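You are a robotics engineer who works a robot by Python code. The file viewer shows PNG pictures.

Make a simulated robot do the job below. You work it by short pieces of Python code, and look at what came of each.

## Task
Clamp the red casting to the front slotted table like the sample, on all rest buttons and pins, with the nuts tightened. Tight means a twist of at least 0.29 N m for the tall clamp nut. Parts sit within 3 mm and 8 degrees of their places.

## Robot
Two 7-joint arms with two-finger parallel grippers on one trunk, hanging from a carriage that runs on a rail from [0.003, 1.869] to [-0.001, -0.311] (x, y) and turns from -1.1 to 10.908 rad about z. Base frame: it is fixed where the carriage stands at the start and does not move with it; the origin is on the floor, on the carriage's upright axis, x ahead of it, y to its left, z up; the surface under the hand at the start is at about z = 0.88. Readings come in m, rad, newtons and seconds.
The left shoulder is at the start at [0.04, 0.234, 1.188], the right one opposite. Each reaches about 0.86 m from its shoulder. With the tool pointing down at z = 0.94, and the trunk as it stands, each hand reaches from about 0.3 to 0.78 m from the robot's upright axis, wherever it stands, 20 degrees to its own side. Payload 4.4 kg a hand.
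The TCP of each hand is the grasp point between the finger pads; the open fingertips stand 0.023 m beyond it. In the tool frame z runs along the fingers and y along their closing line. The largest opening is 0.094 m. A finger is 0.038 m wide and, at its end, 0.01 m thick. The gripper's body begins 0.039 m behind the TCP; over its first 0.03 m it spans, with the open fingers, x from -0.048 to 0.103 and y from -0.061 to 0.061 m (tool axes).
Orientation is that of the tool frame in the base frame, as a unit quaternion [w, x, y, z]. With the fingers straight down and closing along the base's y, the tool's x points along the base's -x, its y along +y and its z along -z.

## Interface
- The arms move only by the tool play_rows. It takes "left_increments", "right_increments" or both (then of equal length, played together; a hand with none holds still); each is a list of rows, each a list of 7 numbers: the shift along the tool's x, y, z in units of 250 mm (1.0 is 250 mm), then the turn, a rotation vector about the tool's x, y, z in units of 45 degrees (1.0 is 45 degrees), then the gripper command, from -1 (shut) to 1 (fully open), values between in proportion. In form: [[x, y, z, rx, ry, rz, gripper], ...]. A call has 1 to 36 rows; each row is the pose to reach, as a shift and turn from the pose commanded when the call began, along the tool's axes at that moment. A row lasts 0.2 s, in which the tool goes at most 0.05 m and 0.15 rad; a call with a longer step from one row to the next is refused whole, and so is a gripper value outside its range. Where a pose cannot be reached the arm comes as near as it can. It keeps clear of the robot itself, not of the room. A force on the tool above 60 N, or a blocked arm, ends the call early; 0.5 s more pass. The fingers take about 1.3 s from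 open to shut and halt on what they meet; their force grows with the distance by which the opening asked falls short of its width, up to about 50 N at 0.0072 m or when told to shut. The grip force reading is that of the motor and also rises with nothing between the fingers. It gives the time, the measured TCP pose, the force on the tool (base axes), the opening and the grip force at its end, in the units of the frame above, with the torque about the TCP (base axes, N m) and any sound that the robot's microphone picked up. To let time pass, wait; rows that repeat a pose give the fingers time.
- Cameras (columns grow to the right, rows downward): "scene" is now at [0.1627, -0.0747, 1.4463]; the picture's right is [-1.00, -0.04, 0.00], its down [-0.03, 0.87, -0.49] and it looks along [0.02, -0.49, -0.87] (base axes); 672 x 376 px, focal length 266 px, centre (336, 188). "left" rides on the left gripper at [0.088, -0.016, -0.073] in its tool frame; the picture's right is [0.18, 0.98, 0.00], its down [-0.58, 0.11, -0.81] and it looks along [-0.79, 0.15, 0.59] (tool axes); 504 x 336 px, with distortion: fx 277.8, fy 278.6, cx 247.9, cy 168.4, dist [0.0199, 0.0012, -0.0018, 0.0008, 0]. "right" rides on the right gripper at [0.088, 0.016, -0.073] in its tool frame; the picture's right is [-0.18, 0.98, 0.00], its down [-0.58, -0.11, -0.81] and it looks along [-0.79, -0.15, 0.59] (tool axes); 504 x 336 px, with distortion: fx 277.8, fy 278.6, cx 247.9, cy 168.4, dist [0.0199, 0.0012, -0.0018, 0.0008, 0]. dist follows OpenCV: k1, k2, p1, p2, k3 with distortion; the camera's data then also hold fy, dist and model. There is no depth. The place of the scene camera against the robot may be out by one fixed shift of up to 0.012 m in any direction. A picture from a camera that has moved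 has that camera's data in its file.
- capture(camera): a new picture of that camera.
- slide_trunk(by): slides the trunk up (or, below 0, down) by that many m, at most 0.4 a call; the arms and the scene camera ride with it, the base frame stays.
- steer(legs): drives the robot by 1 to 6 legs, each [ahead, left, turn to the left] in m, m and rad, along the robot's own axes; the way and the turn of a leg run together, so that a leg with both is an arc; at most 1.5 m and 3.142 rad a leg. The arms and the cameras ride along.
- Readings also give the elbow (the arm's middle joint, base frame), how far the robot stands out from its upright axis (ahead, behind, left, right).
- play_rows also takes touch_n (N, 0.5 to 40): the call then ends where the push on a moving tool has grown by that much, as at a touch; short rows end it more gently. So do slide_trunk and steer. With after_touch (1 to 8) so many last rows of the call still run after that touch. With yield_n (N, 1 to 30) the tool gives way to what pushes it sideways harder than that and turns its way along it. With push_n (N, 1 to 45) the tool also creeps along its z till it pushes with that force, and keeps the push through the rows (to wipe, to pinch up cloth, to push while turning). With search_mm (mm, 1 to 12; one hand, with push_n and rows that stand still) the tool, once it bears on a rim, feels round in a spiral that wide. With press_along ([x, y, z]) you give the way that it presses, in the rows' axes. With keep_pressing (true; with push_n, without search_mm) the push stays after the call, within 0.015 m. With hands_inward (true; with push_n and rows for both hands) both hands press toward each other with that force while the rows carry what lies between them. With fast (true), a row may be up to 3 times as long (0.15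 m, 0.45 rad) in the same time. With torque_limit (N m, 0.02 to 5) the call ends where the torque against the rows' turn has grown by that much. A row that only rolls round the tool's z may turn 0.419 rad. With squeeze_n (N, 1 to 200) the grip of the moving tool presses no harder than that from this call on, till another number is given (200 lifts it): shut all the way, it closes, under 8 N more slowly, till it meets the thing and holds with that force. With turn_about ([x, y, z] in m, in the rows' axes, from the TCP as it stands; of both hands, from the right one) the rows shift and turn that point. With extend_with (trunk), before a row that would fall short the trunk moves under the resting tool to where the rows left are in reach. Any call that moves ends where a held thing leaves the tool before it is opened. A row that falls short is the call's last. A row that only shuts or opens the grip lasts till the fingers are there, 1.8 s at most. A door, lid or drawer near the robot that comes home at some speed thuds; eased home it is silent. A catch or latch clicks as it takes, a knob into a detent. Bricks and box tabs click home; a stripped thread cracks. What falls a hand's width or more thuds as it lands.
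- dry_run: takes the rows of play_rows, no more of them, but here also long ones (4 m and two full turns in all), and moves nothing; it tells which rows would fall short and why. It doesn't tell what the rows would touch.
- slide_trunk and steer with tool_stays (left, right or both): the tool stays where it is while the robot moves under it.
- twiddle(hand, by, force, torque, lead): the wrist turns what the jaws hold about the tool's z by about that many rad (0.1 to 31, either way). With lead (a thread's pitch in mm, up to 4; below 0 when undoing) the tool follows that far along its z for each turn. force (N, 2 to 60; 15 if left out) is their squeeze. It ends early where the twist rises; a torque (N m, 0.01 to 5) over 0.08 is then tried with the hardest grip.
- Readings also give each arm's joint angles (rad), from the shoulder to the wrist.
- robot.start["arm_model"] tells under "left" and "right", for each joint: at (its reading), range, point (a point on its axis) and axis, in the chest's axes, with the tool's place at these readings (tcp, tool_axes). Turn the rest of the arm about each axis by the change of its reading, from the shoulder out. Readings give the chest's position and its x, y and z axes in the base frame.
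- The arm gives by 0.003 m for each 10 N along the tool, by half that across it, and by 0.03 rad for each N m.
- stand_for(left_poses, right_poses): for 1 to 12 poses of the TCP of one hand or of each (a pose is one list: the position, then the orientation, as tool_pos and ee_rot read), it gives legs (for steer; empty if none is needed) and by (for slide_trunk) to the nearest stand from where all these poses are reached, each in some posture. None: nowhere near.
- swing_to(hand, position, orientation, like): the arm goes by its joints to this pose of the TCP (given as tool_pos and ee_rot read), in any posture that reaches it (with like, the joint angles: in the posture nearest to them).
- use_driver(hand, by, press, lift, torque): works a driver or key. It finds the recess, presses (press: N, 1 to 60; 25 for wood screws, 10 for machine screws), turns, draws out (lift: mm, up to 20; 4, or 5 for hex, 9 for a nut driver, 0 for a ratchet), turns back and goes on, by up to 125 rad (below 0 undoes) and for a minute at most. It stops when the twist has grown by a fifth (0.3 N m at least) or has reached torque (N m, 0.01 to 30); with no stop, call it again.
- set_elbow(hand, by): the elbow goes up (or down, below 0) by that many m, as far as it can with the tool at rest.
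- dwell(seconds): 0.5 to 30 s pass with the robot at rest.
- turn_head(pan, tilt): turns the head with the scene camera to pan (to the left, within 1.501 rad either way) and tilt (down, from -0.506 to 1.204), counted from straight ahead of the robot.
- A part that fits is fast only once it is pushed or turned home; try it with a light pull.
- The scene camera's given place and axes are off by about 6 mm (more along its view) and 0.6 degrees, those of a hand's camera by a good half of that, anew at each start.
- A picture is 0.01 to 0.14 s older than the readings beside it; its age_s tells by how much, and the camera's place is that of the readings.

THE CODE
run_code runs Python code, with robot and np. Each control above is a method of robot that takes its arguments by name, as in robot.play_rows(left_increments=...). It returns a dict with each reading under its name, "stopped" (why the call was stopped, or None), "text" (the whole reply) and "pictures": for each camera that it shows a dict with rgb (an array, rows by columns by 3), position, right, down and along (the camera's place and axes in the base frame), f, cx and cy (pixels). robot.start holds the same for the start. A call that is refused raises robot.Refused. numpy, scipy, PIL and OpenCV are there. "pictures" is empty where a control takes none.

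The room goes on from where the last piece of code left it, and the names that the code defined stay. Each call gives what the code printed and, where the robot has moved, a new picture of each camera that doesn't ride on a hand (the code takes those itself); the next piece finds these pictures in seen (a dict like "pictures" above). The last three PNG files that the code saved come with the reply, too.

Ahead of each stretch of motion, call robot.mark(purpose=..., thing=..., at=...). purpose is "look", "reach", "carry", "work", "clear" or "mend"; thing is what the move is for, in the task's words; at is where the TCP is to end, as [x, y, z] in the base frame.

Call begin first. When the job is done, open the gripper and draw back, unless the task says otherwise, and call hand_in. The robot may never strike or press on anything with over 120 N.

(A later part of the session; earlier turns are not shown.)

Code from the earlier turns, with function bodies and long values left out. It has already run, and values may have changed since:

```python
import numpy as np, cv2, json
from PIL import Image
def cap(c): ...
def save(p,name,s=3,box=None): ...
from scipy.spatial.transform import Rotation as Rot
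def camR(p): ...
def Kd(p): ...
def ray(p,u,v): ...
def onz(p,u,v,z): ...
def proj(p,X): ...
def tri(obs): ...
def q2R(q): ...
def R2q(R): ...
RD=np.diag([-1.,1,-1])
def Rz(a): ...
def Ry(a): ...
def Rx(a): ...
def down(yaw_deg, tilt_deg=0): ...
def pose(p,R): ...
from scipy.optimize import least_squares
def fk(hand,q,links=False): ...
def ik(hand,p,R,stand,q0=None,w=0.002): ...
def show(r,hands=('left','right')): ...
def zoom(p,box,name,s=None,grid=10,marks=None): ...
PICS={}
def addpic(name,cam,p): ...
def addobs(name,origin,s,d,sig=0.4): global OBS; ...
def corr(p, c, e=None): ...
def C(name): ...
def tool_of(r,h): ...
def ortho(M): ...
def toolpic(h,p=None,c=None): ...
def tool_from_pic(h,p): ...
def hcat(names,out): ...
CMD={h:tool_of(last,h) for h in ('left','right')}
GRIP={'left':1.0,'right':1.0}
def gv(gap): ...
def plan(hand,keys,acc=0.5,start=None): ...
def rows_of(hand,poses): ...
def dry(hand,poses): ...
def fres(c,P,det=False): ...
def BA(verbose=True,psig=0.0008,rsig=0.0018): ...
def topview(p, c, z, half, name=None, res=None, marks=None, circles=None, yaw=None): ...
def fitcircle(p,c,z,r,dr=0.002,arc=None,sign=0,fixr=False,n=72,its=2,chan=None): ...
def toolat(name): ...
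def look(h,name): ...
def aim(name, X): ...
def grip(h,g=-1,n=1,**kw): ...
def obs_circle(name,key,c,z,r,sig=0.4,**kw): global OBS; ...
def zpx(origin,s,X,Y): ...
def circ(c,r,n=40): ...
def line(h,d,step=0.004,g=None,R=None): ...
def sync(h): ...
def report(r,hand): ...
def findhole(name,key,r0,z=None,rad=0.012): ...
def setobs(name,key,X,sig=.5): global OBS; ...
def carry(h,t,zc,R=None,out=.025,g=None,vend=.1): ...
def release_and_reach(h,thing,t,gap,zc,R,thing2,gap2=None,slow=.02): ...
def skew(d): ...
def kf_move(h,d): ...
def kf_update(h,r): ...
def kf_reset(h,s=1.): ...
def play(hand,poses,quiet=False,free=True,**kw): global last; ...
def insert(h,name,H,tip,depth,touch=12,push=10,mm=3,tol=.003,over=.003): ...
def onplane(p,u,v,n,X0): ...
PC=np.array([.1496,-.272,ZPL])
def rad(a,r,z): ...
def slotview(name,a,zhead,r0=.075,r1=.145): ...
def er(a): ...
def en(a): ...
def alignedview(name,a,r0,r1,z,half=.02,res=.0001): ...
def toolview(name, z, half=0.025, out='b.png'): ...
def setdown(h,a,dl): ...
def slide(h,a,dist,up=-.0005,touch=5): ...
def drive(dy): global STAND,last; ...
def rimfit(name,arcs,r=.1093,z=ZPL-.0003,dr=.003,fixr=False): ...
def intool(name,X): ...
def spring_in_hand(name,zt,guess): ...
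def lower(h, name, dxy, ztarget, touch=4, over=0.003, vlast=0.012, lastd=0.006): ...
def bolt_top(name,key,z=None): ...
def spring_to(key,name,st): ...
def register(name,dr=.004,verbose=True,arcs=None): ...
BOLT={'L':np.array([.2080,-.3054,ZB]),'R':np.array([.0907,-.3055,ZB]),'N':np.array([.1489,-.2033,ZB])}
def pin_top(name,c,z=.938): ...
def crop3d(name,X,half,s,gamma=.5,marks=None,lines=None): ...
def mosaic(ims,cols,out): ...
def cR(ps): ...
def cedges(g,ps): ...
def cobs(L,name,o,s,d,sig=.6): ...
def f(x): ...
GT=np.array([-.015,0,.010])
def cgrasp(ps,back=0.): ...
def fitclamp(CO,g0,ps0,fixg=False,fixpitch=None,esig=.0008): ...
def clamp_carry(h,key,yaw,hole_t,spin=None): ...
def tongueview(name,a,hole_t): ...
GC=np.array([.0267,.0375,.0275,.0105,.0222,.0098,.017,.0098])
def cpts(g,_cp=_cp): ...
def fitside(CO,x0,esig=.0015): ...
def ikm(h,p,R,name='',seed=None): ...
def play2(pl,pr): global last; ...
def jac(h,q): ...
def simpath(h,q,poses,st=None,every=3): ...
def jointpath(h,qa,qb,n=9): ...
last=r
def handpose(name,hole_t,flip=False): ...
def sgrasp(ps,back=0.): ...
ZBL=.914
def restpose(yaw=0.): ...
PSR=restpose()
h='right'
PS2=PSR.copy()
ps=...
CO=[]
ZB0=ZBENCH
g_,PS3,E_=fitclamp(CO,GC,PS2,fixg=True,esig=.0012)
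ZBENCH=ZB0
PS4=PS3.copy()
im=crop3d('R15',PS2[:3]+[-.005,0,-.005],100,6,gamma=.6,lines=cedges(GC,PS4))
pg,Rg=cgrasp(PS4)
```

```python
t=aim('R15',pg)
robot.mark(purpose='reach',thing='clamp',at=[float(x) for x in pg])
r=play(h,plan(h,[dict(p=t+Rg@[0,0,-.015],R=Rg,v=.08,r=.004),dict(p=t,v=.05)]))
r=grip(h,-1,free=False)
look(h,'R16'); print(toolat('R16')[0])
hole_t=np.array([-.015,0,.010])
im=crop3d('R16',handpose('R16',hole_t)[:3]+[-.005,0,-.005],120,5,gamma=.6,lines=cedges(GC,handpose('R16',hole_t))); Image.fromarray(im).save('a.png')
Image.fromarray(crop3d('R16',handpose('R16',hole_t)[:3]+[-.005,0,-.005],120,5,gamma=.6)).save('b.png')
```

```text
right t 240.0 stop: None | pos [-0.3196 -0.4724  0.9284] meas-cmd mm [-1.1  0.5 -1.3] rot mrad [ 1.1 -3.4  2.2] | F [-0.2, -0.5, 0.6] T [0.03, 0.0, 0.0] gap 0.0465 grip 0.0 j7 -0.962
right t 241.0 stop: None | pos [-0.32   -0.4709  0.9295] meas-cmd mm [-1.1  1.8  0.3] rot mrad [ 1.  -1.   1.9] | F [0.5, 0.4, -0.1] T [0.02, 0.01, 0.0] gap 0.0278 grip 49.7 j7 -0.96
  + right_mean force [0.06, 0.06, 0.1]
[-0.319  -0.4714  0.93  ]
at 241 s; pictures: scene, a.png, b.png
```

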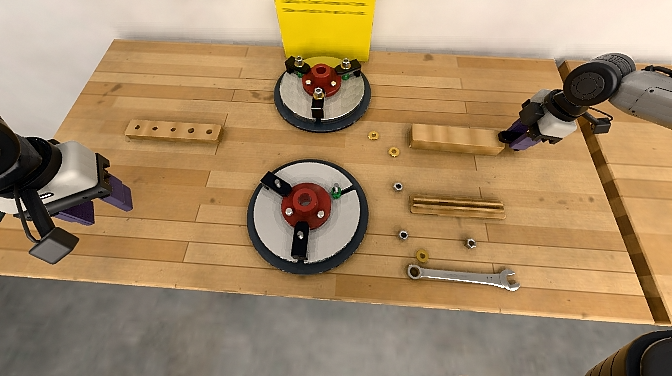

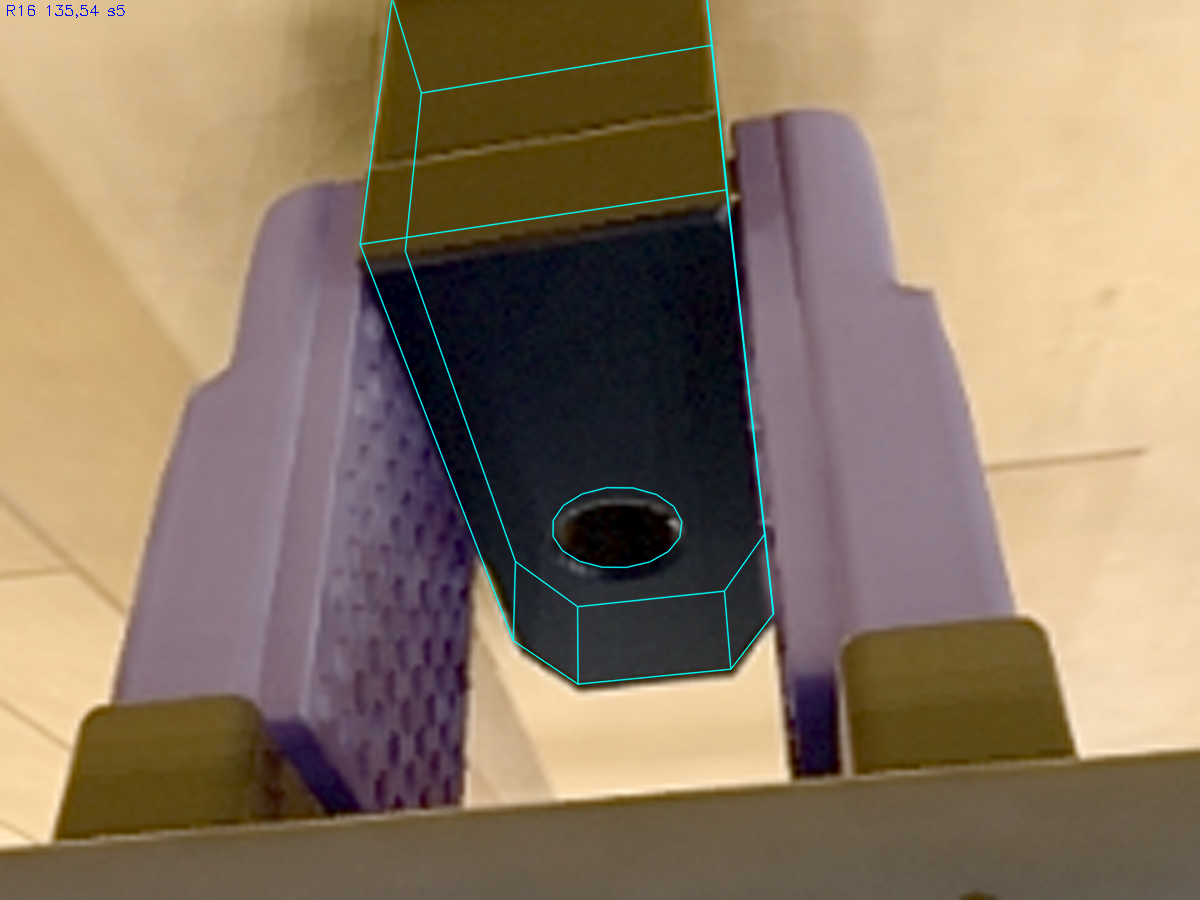

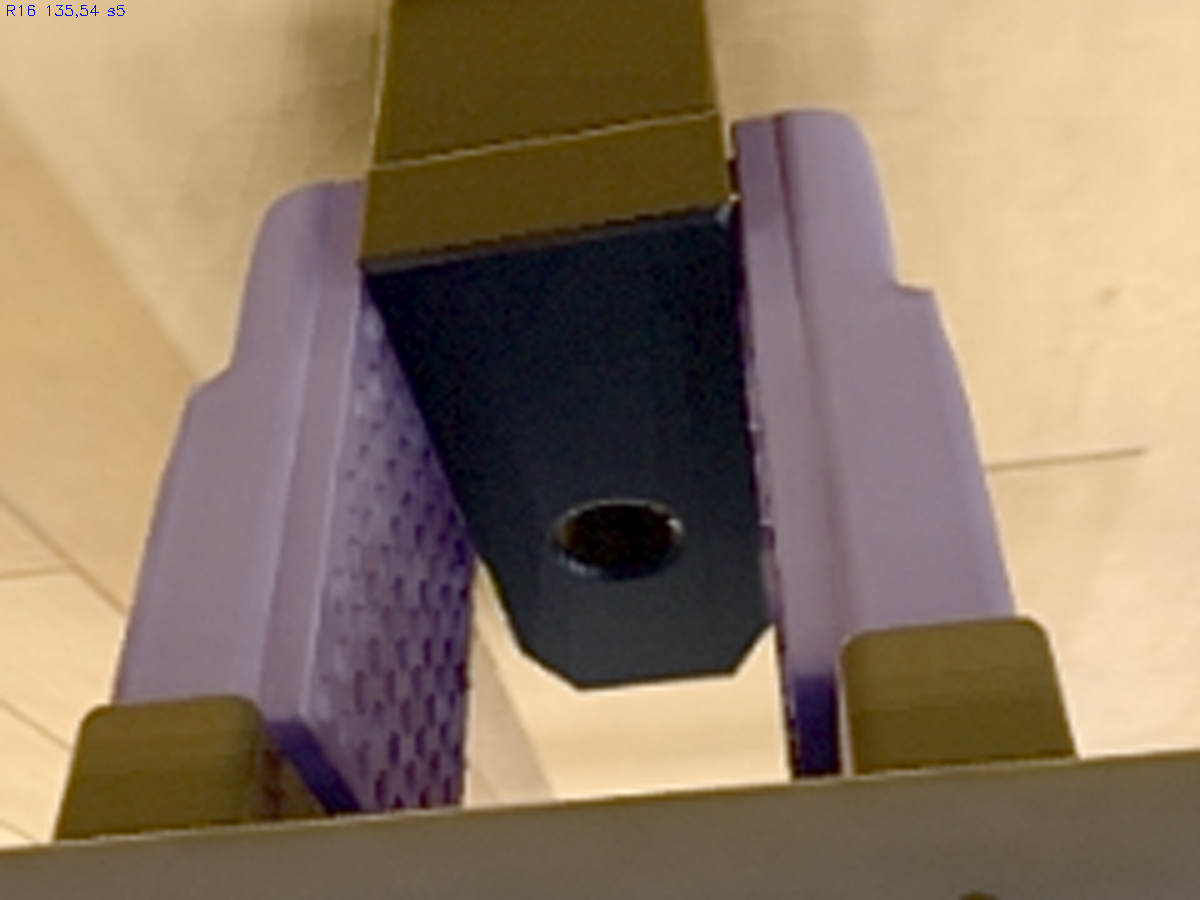

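```python
O=dict(tbm=(360,264),tbp=(728,201),ttm=(581,690),ttp=(733,673),hole=(618,540),tcm=(520,650))
P=cpts(GC); p16=C('R16'); tp,tR=toolat('R16')
def f(x):
    R=tR@Rot.from_rotvec([0,x[3],0]).as_matrix()@RD
    return np.r_[(proj(p16,[tp+tR@x[:3]+R@P[k] for k in O])-np.array([zpx((135,54),5,*O[k]) for k in O])).ravel()/.5,x[3]/.02]
s=least_squares(f,np.r_[hole_t,0],x_scale=1e-3); print(s.x,np.round(s.fun,1))
hole_t=s.x[:3].copy()
Rn=down(30); t=BOLT['R']+[0,0,.007+.0105]-Rn@hole_t; p0=CMD[h][0]
ps=plan(h,[dict(p=[p0[0]-.005,p0[1],1.03],v=.15,r=.045),dict(p=[t[0],t[1],1.035],R=Rn,r=.022),dict(p=t,v=.06)])
d=dry(h,ps); q=simpath(h,last['right_joint angles'],ps); print(t)
```

```text
[-0.0153  0.0002  0.009   0.0119] [ 0.6 -1.7  0.9  1.8 -0.5  0.1 -0.1  1.   0.5 -0.5 -2.  -0.8  0.6]
dry 19 every row is in reach
   q [ 1.12  1.62 -1.4   1.8   1.68 -1.2  -0.96] elbow [-0.516 -0.207  1.187] err 0.0
   q [ 1.22  1.66 -1.27  1.85  1.72 -1.41 -0.91] elbow [-0.521 -0.197  1.196] err 0.0
   q [ 1.26  1.5  -1.23  2.09  1.64 -1.51 -0.67] elbow [-0.492 -0.243  1.18 ] err 0.0
   q [ 1.3   1.2  -1.23  2.22  1.57 -1.63 -0.4 ] elbow [-0.415 -0.32   1.154] err 0.0
   q [ 1.36  0.83 -1.29  2.19  1.53 -1.73 -0.22] elbow [-0.289 -0.38   1.139] err 0.0
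   q [ 1.35  0.68 -1.34  2.13  1.47 -1.74 -0.19] elbow [-0.236 -0.389  1.127] err 0.0
   q [ 1.3   0.69 -1.38  2.13  1.41 -1.7  -0.2 ] elbow [-0.239 -0.386  1.111] err 0.0
[ 0.0776 -0.3133  0.9845]
at 241 s; pictures: scene
```

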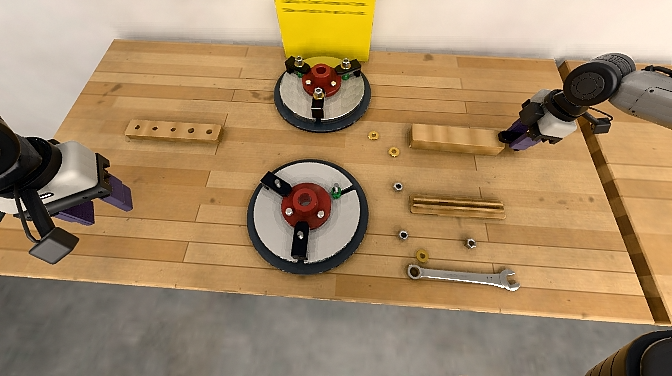

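```python
robot.mark(purpose='carry',thing='clamp',at=[float(t[0]),float(t[1]),.952])
r=play(h,ps); print(r['right_joint angles'],r['right_elbow'] if 'right_elbow' in r else [k for k in r if 'elbow' in k])
look(h,'R17'); register('R17')
tongueview('R17',210,hole_t)
Image.fromarray(cv2.resize(PICS['R17'][1]['rgb'],None,fx=2,fy=2,interpolation=cv2.INTER_CUBIC)).save('a.png')
print(BOLT['R'],(BOLT['R']-PC)@er(210),(BOLT['R']-PC)@en(210))
```

```text
right t 245.2 stop: None | pos [ 0.0778 -0.3135  0.9841] meas-cmd mm [ 0.2 -0.2 -0.4] rot mrad [-4.4  0.9 -3.6] | F [-0.5, -0.2, -2.1] T [-0.02, -0.04, 0.01] gap 0.0278 grip 50.1 j7 -0.182
[1.351, 0.695, -1.422, 2.138, 1.428, -1.667, -0.182] [-0.2394, -0.3908, 1.1212]
R17 shift mm [-0.58 -2.37  0.46] n 122 res mm 0.09 tool [ 0.0775 -0.3135  0.9841]
hole r,l 0.06789575314136394 -0.0002827614211877842 z 0.9750919360658504 yaw 29.987669962565388
[ 0.0907 -0.3055  0.958 ] 0.06775889628290344 -0.00043814897322134023
at 245 s; pictures: scene, b.png, a.png
```

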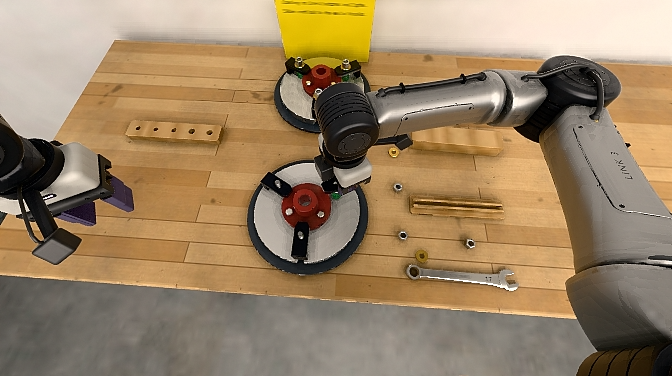

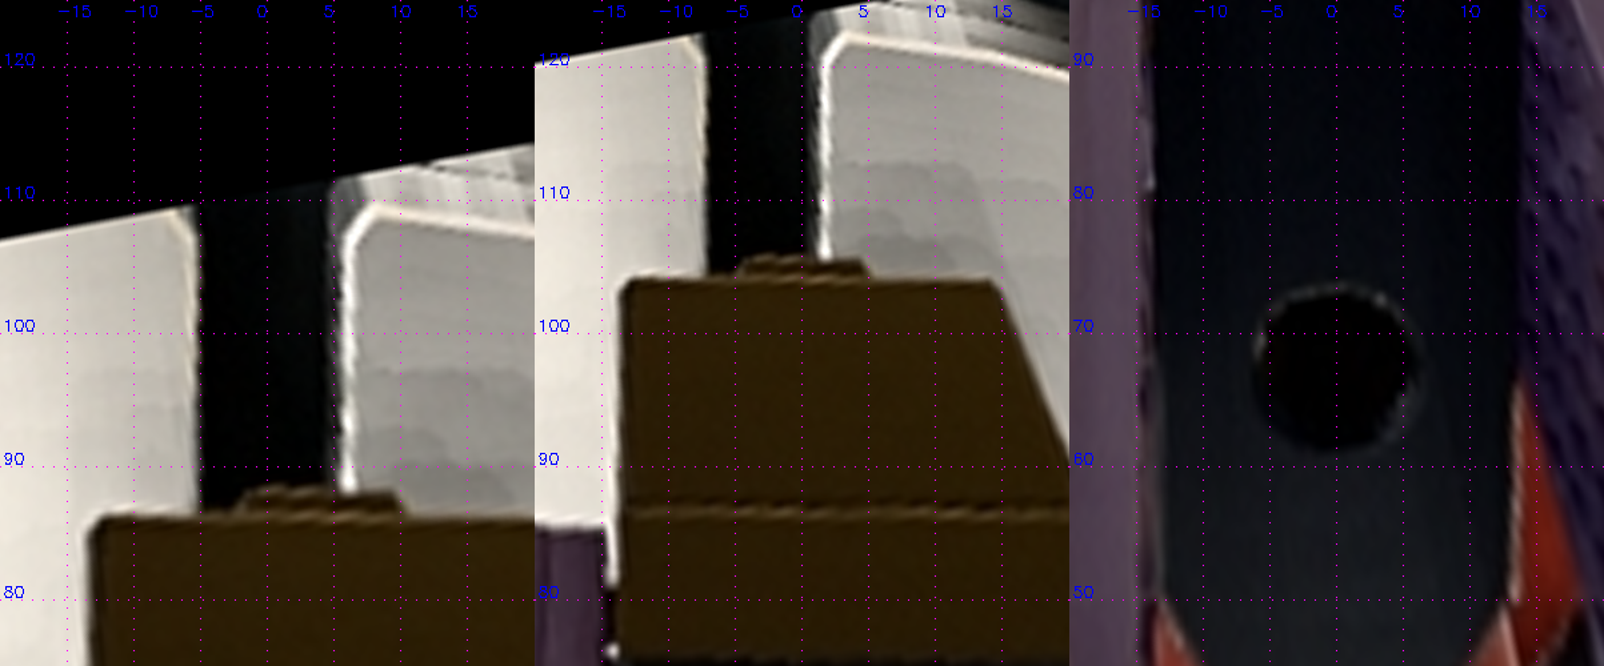

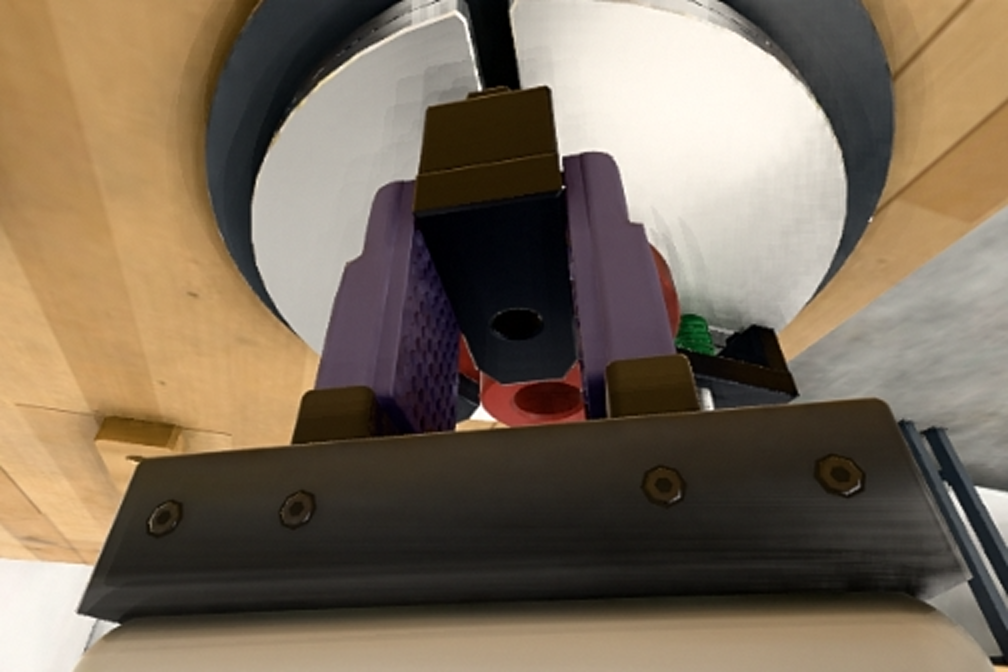

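```python
p0=CMD[h][0]
r=play(h,plan(h,[dict(p=p0-[0,0,.028],v=.025,r=0),dict(p=p0-[0,0,.038],v=.015)]),touch_n=9,free=False)
look(h,'R18'); register('R18'); tongueview('R18',210,hole_t)
Image.fromarray(cv2.resize(PICS['R18'][1]['rgb'],None,fx=2,fy=2,interpolation=cv2.INTER_CUBIC)).save('a.png')
```

```text
right t 247.9 stop: stopped in row 10 (right hand): the force on the tool changed by as much as was asked; the commanded pose now lies on the row's line, as far along as the tool got | pos [ 0.078  -0.3131  0.9526] meas-cmd mm [0.3 0.4 0. ] rot mrad [ 3.6 -3.5  2.7] | F [0.1, 0.5, -1.1] T [0.01, -0.04, 0.03] gap 0.0278 grip 50.5 j7 -0.202
R18 shift mm [ 0.66 -1.31  0.74] n 133 res mm 0.09 tool [ 0.0778 -0.3132  0.9515]
hole r,l 0.06748135577520181 -0.0004336044464406621 z 0.9426465735509926 yaw 30.04895446879091
at 248 s; pictures: scene, b.png, a.png
```

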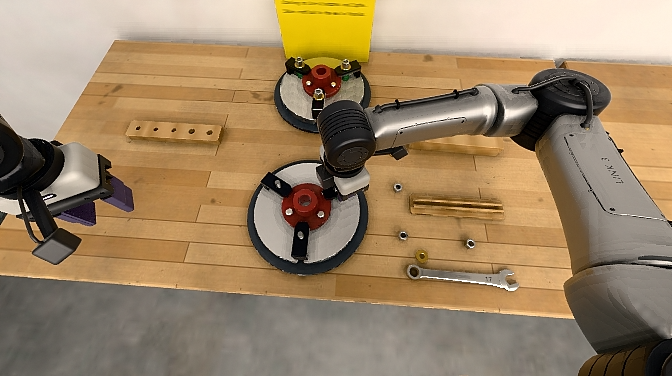

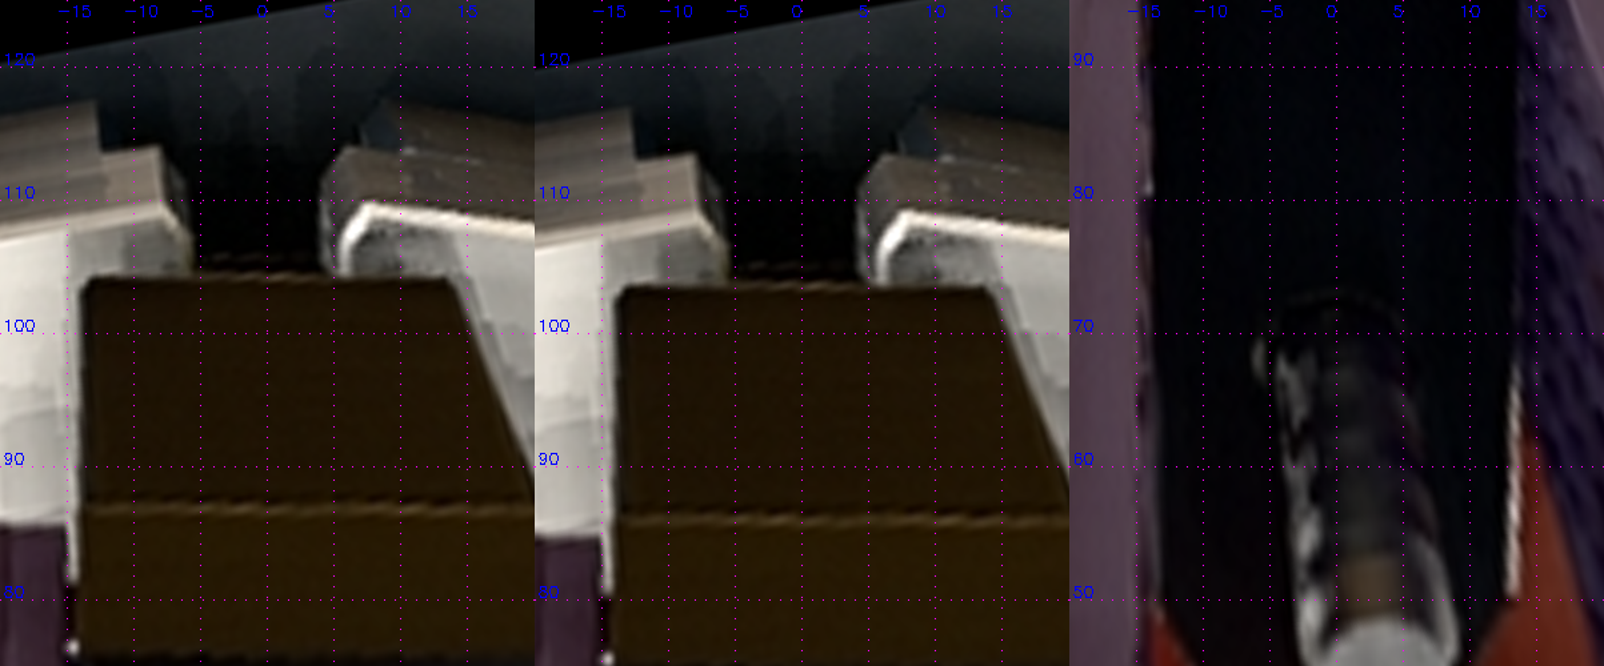

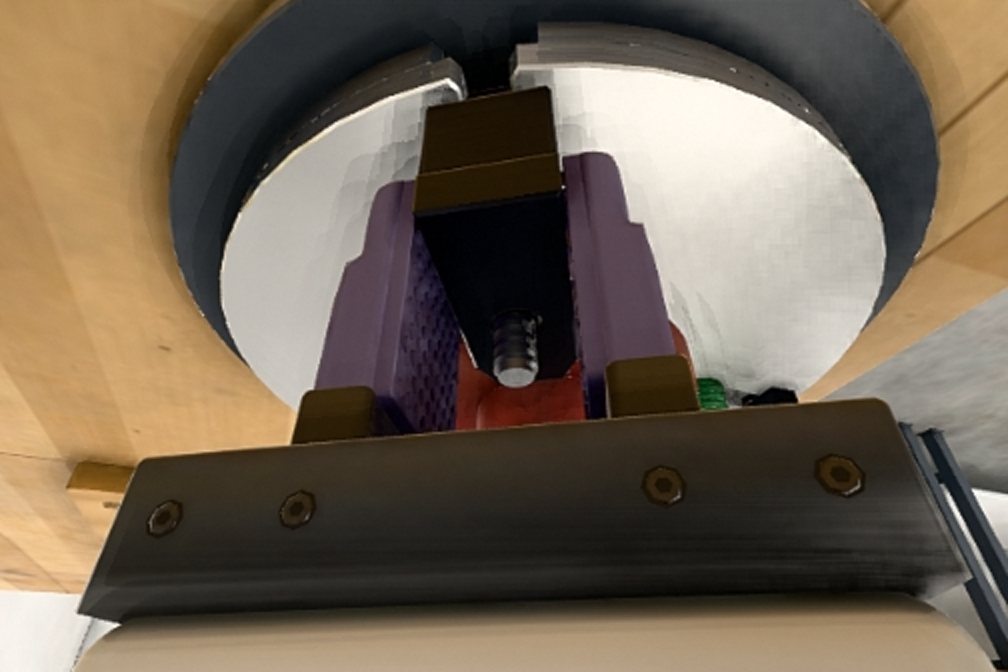

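```python
W={'w1':np.array([.0104,-.482]),'w2':np.array([-.0385,-.438]),'w3':np.array([-.0903,-.1951])}
R30=down(30); p0=CMD[h][0]; t=np.r_[W['w1'],.903+.028]
ps=plan(h,[dict(p=[p0[0],p0[1],1.005],v=.15,r=.02),dict(p=[t[0],t[1],1.005],R=R30,r=.04),dict(p=t,v=.1)])
d=dry(h,ps); q=simpath(h,last['right_joint angles'],ps)
assert 'every row' in d['text']
robot.mark(purpose='clear',thing='clamp',at=[float(p0[0]),float(p0[1]),1.005])
grip(h,gv(.042),quiet=True,free=False)
robot.mark(purpose='reach',thing='washer',at=[float(t[0]),float(t[1]),.903])
r=play(h,plan(h,[dict(p=[p0[0],p0[1],1.005],v=.15,r=.02),dict(p=[t[0],t[1],1.005],R=R30,r=.04),dict(p=t,v=.1)]))
look(h,'R19'); print(toolat('R19')[0])
toolview('R19',.883,.03,'b.png')
Image.fromarray(crop3d('R19',np.r_[W['w1'],.883],60,9,gamma=.8)).save('a.png')
```

```text
dry 11 every row is in reach
   q [ 1.35  0.69 -1.42  2.13  1.43 -1.67 -0.2 ] elbow [-0.24  -0.388  1.123] err 0.0
   q [ 1.38  0.82 -1.38  1.93  1.47 -1.66 -0.52] elbow [-0.286 -0.382  1.141] err 0.0
   q [ 1.35  0.86 -1.4   1.73  1.43 -1.6  -0.75] elbow [-0.299 -0.377  1.134] err 0.0
   q [ 1.28  0.85 -1.43  1.7   1.37 -1.52 -0.77] elbow [-0.297 -0.374  1.115] err 0.0
right t 251.3 stop: None | pos [ 0.0091 -0.4806  0.9294] meas-cmd mm [-1.3  1.4 -1.6] rot mrad [-3.3 -3.   0.3] | F [0.0, 0.0, -0.3] T [-0.03, -0.02, -0.01] gap 0.0426 grip 0.1 j7 -0.759
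[ 0.0094 -0.4816  0.9312]
at 251 s; pictures: scene, b.png, a.png
```

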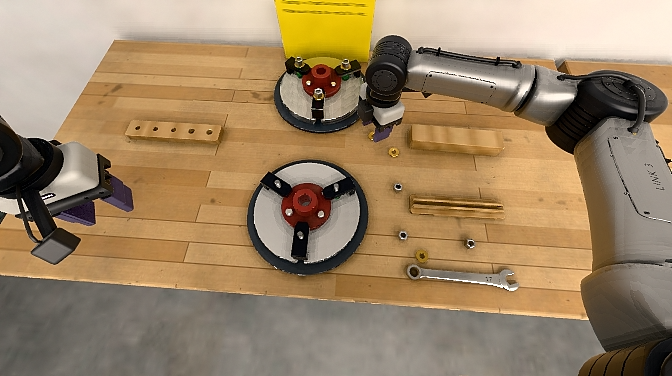

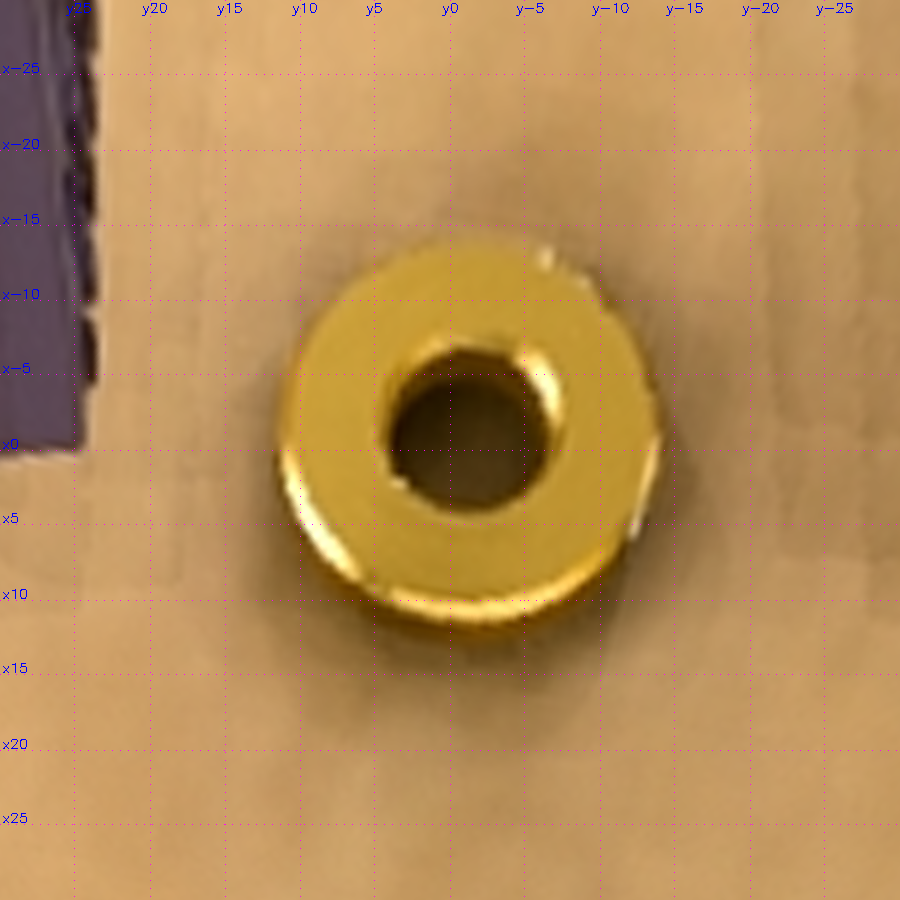

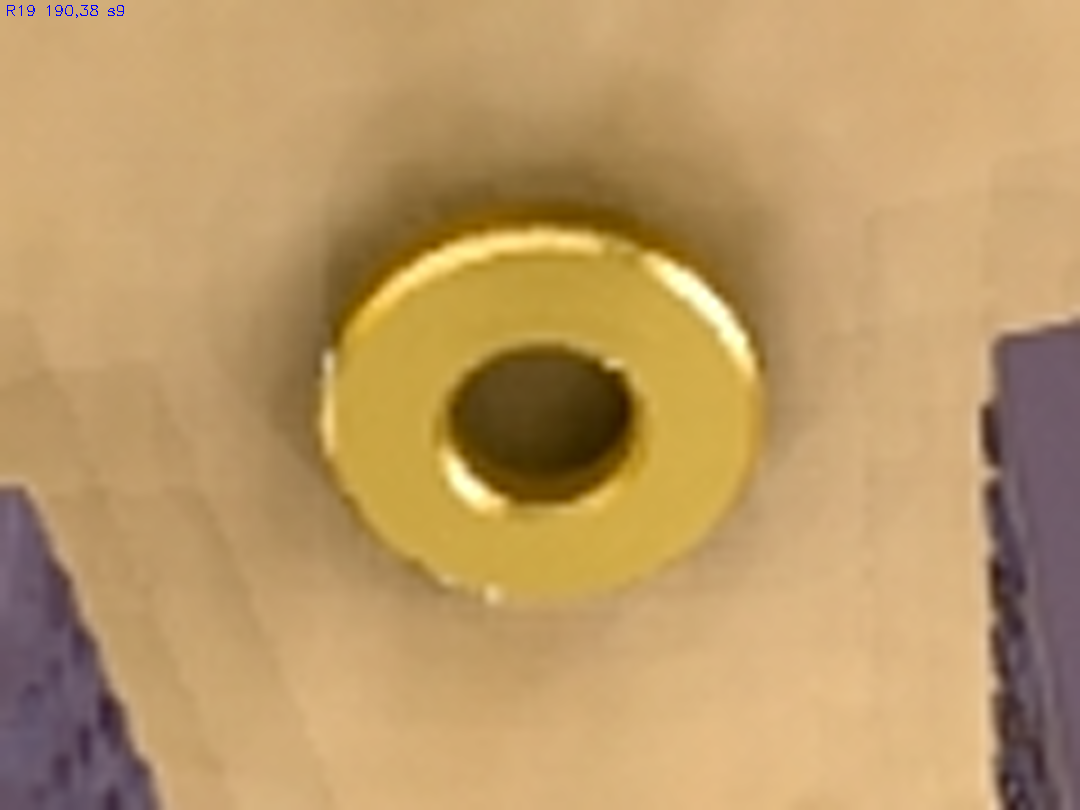

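```python
e=lower(h,'R19',(-.0013,-.0013),.903,touch=3,over=.002)
look(h,'R20'); print(toolat('R20')[0],CMD[h][0])
toolview('R20',.883,.03,'b.png')
Image.fromarray(crop3d('R20',np.r_[W['w1'],.883],100,6,gamma=.8)).save('a.png')
```

```text
right t 253.6 stop: stopped in row 8 (right hand): the force on the tool changed by as much as was asked; the commanded pose now lies on the row's line, as far along as the tool got | pos [ 0.013  -0.4806  0.9033] meas-cmd mm [1.6 1.1 0. ] rot mrad [-1.6 -0.3  2.1] | F [-0.1, 0.6, 1.0] T [0.03, -0.02, 0.0] gap 0.0426 grip 0.4 j7 -0.763
z 0.9033 want 0.903
[ 0.0116 -0.4814  0.9025] [ 0.0114 -0.4817  0.9033]
at 254 s; pictures: scene, b.png, a.png
```

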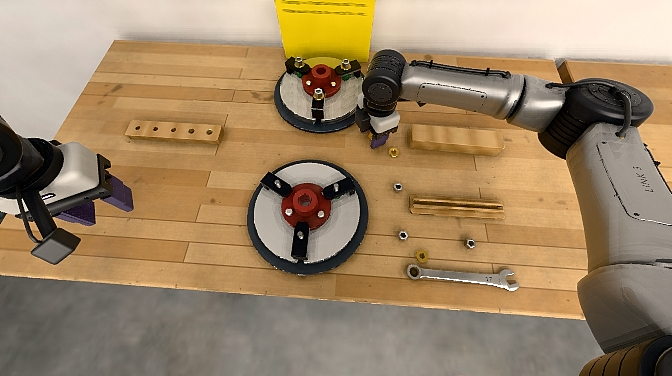

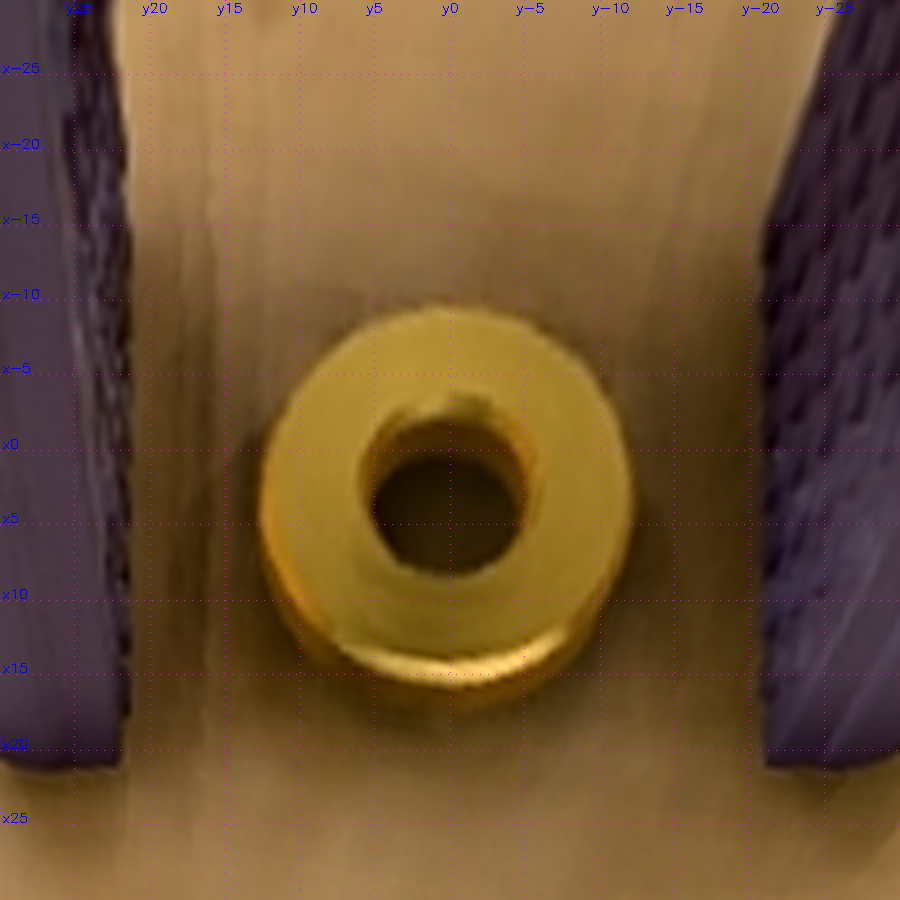

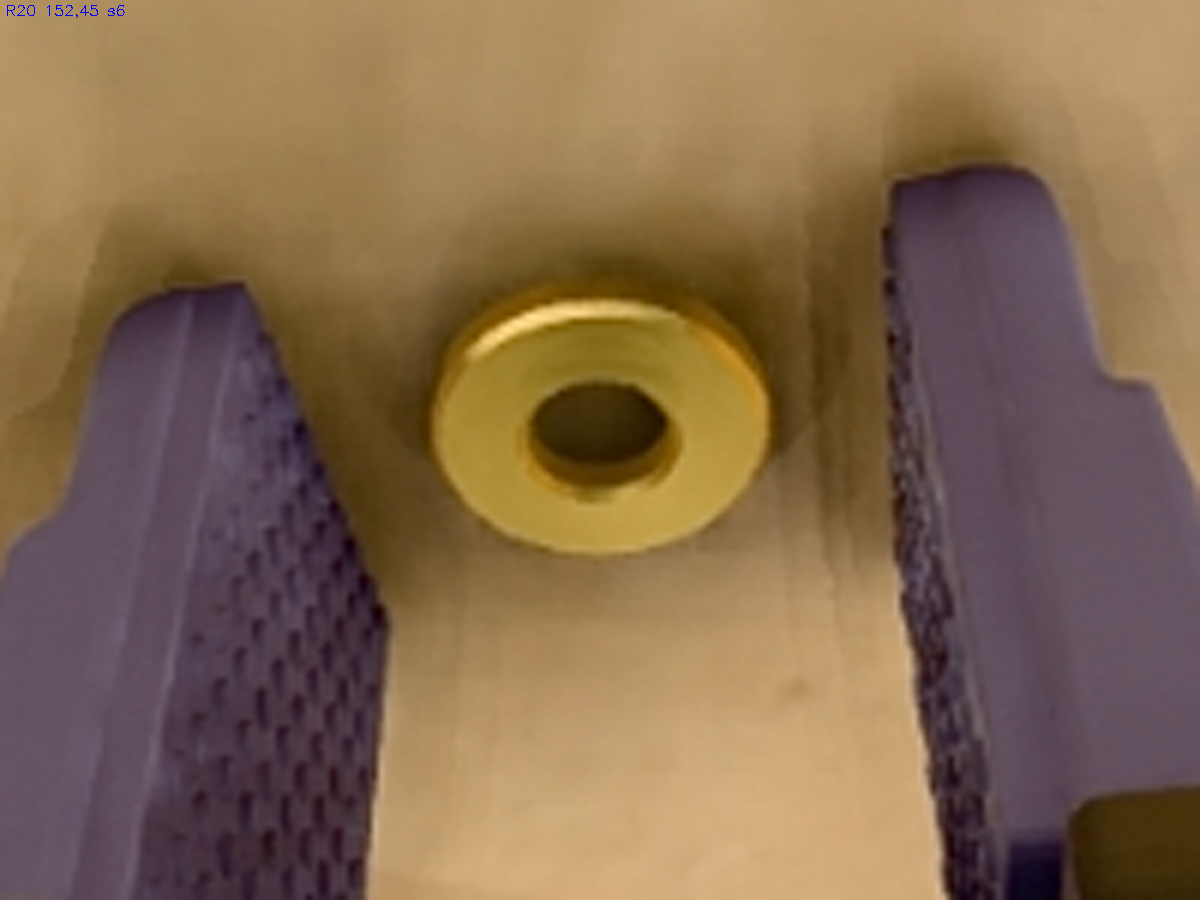

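```python
p0,R0c=CMD[h]
r=play(h,[(p0-[0,0,.0004],R0c,GRIP[h]),(p0-[0,0,.0004],R0c,-1)],free=False,squeeze_n=25)
look(h,'R21'); print(toolat('R21')[0],CMD[h][0])
def handview(name,zt,half=.02,out='b.png'):
    tp,tR=toolat(name); return toolview(name,tp[2]-zt,half,out)
handview('R21',.0205)
Image.fromarray(crop3d('R21',np.r_[W['w1'],.883],100,6,gamma=.8)).save('a.png')
```

```text
right t 255.2 stop: None | pos [ 0.0119 -0.4825  0.9039] meas-cmd mm [ 0.5 -0.8  1. ] rot mrad [-1.6 -0.3  0.2] | F [1.3, 0.5, 3.5] T [0.03, 0.02, -0.07] gap 0.0239 grip 22.3 j7 -0.764
[ 0.0118 -0.4825  0.9029] [ 0.0114 -0.4817  0.9029]
at 255 s; pictures: scene, b.png, a.png
```

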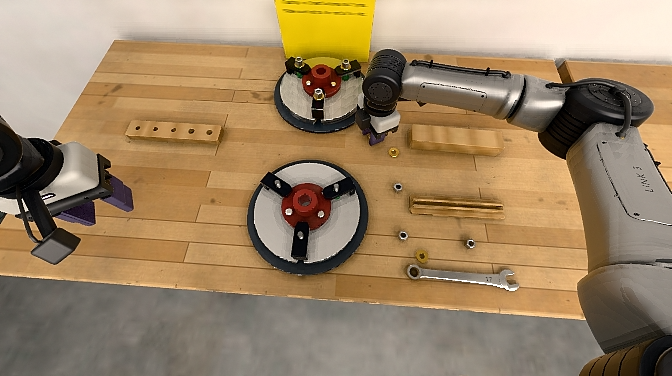

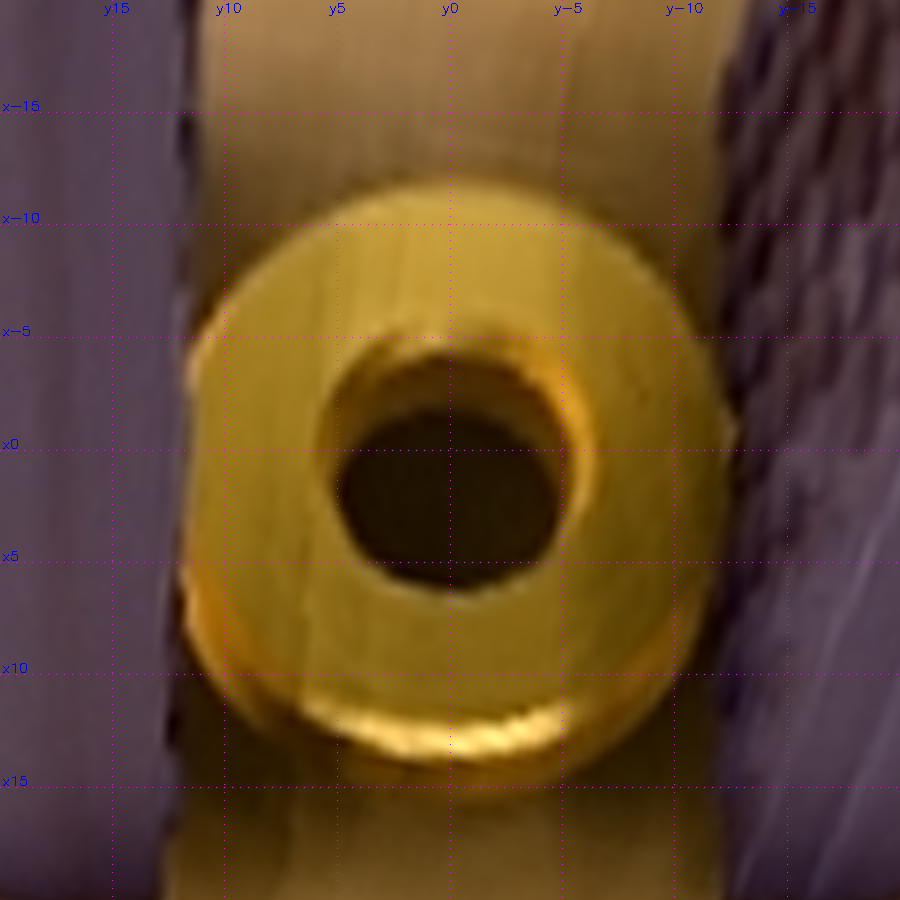

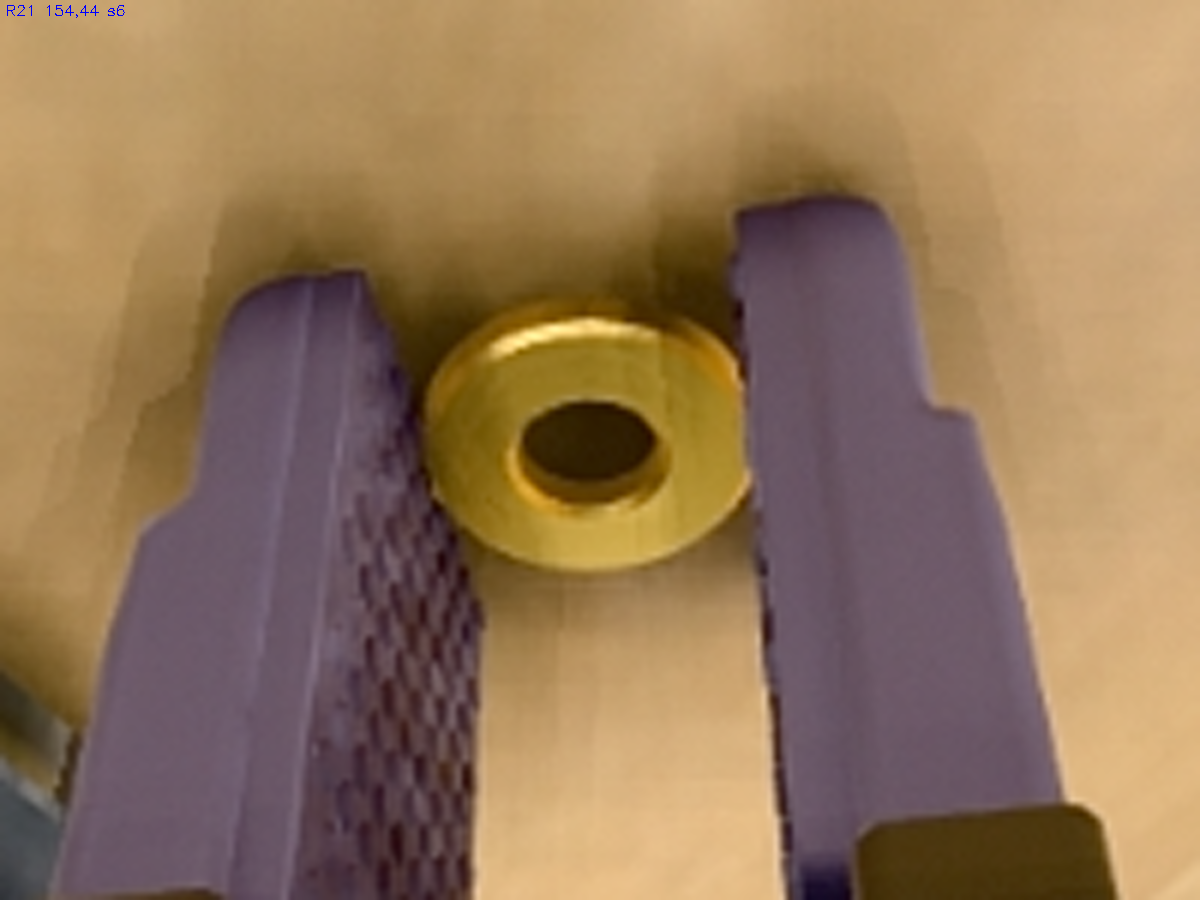

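```python
wt=np.array([.0016,-.0001,.0198])
def over_bolt(h,key,R,off,z,thing,zend,zc=1.025,out=.012):
    t=np.r_[(BOLT[key]-R@off)[:2],z]
    ps=carry(h,t,zc,R=R,out=out,vend=.06); 
    p0=CMD[h][0]
    ps=plan(h,[dict(p=p0+[0,0,out],v=.06,r=0),dict(p=[p0[0],p0[1],zc-.01],v=.2,r=.05),dict(p=[t[0],t[1],zc],R=R,r=.012),dict(p=t,v=.06)])
    d=dry(h,ps); assert 'every row' in d['text']
    robot.mark(purpose='carry',thing=thing,at=[float(t[0]),float(t[1]),zend])
    return play(h,ps)
r=over_bolt(h,'L',R30,wt,1.0,'washer',.965,zc=1.03)
look(h,'R22'); register('R22')
X,dd=bolt_top('R22','L')
a=handview('R22',.0198,out=None); b=toolview('R22',.958,.02,None)
Image.fromarray(np.concatenate([a,b],1)).save('b.png')
Image.fromarray(cv2.resize(PICS['R22'][1]['rgb'],None,fx=2,fy=2,interpolation=cv2.INTER_CUBIC)).save('a.png')
```

```text
dry 14 every row is in reach
right t 258.4 stop: None | pos [ 0.2095 -0.3057  1.0017] meas-cmd mm [ 0.2 -1.2  1.7] rot mrad [ 0.   0.  -3.6] | F [0.6, -0.4, -0.1] T [-0.05, 0.0, 0.01] gap 0.0239 grip 22.3 j7 -0.176
R22 shift mm [ 1.78 -0.11 -0.21] n 51 res mm 0.11 tool [ 0.2099 -0.3059  0.9997]
bolt L [ 0.2072 -0.3065  0.958 ] err 0.23 61 offset in tool axes [0.0026 0.0008]
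at 258 s; pictures: scene, b.png, a.png
```

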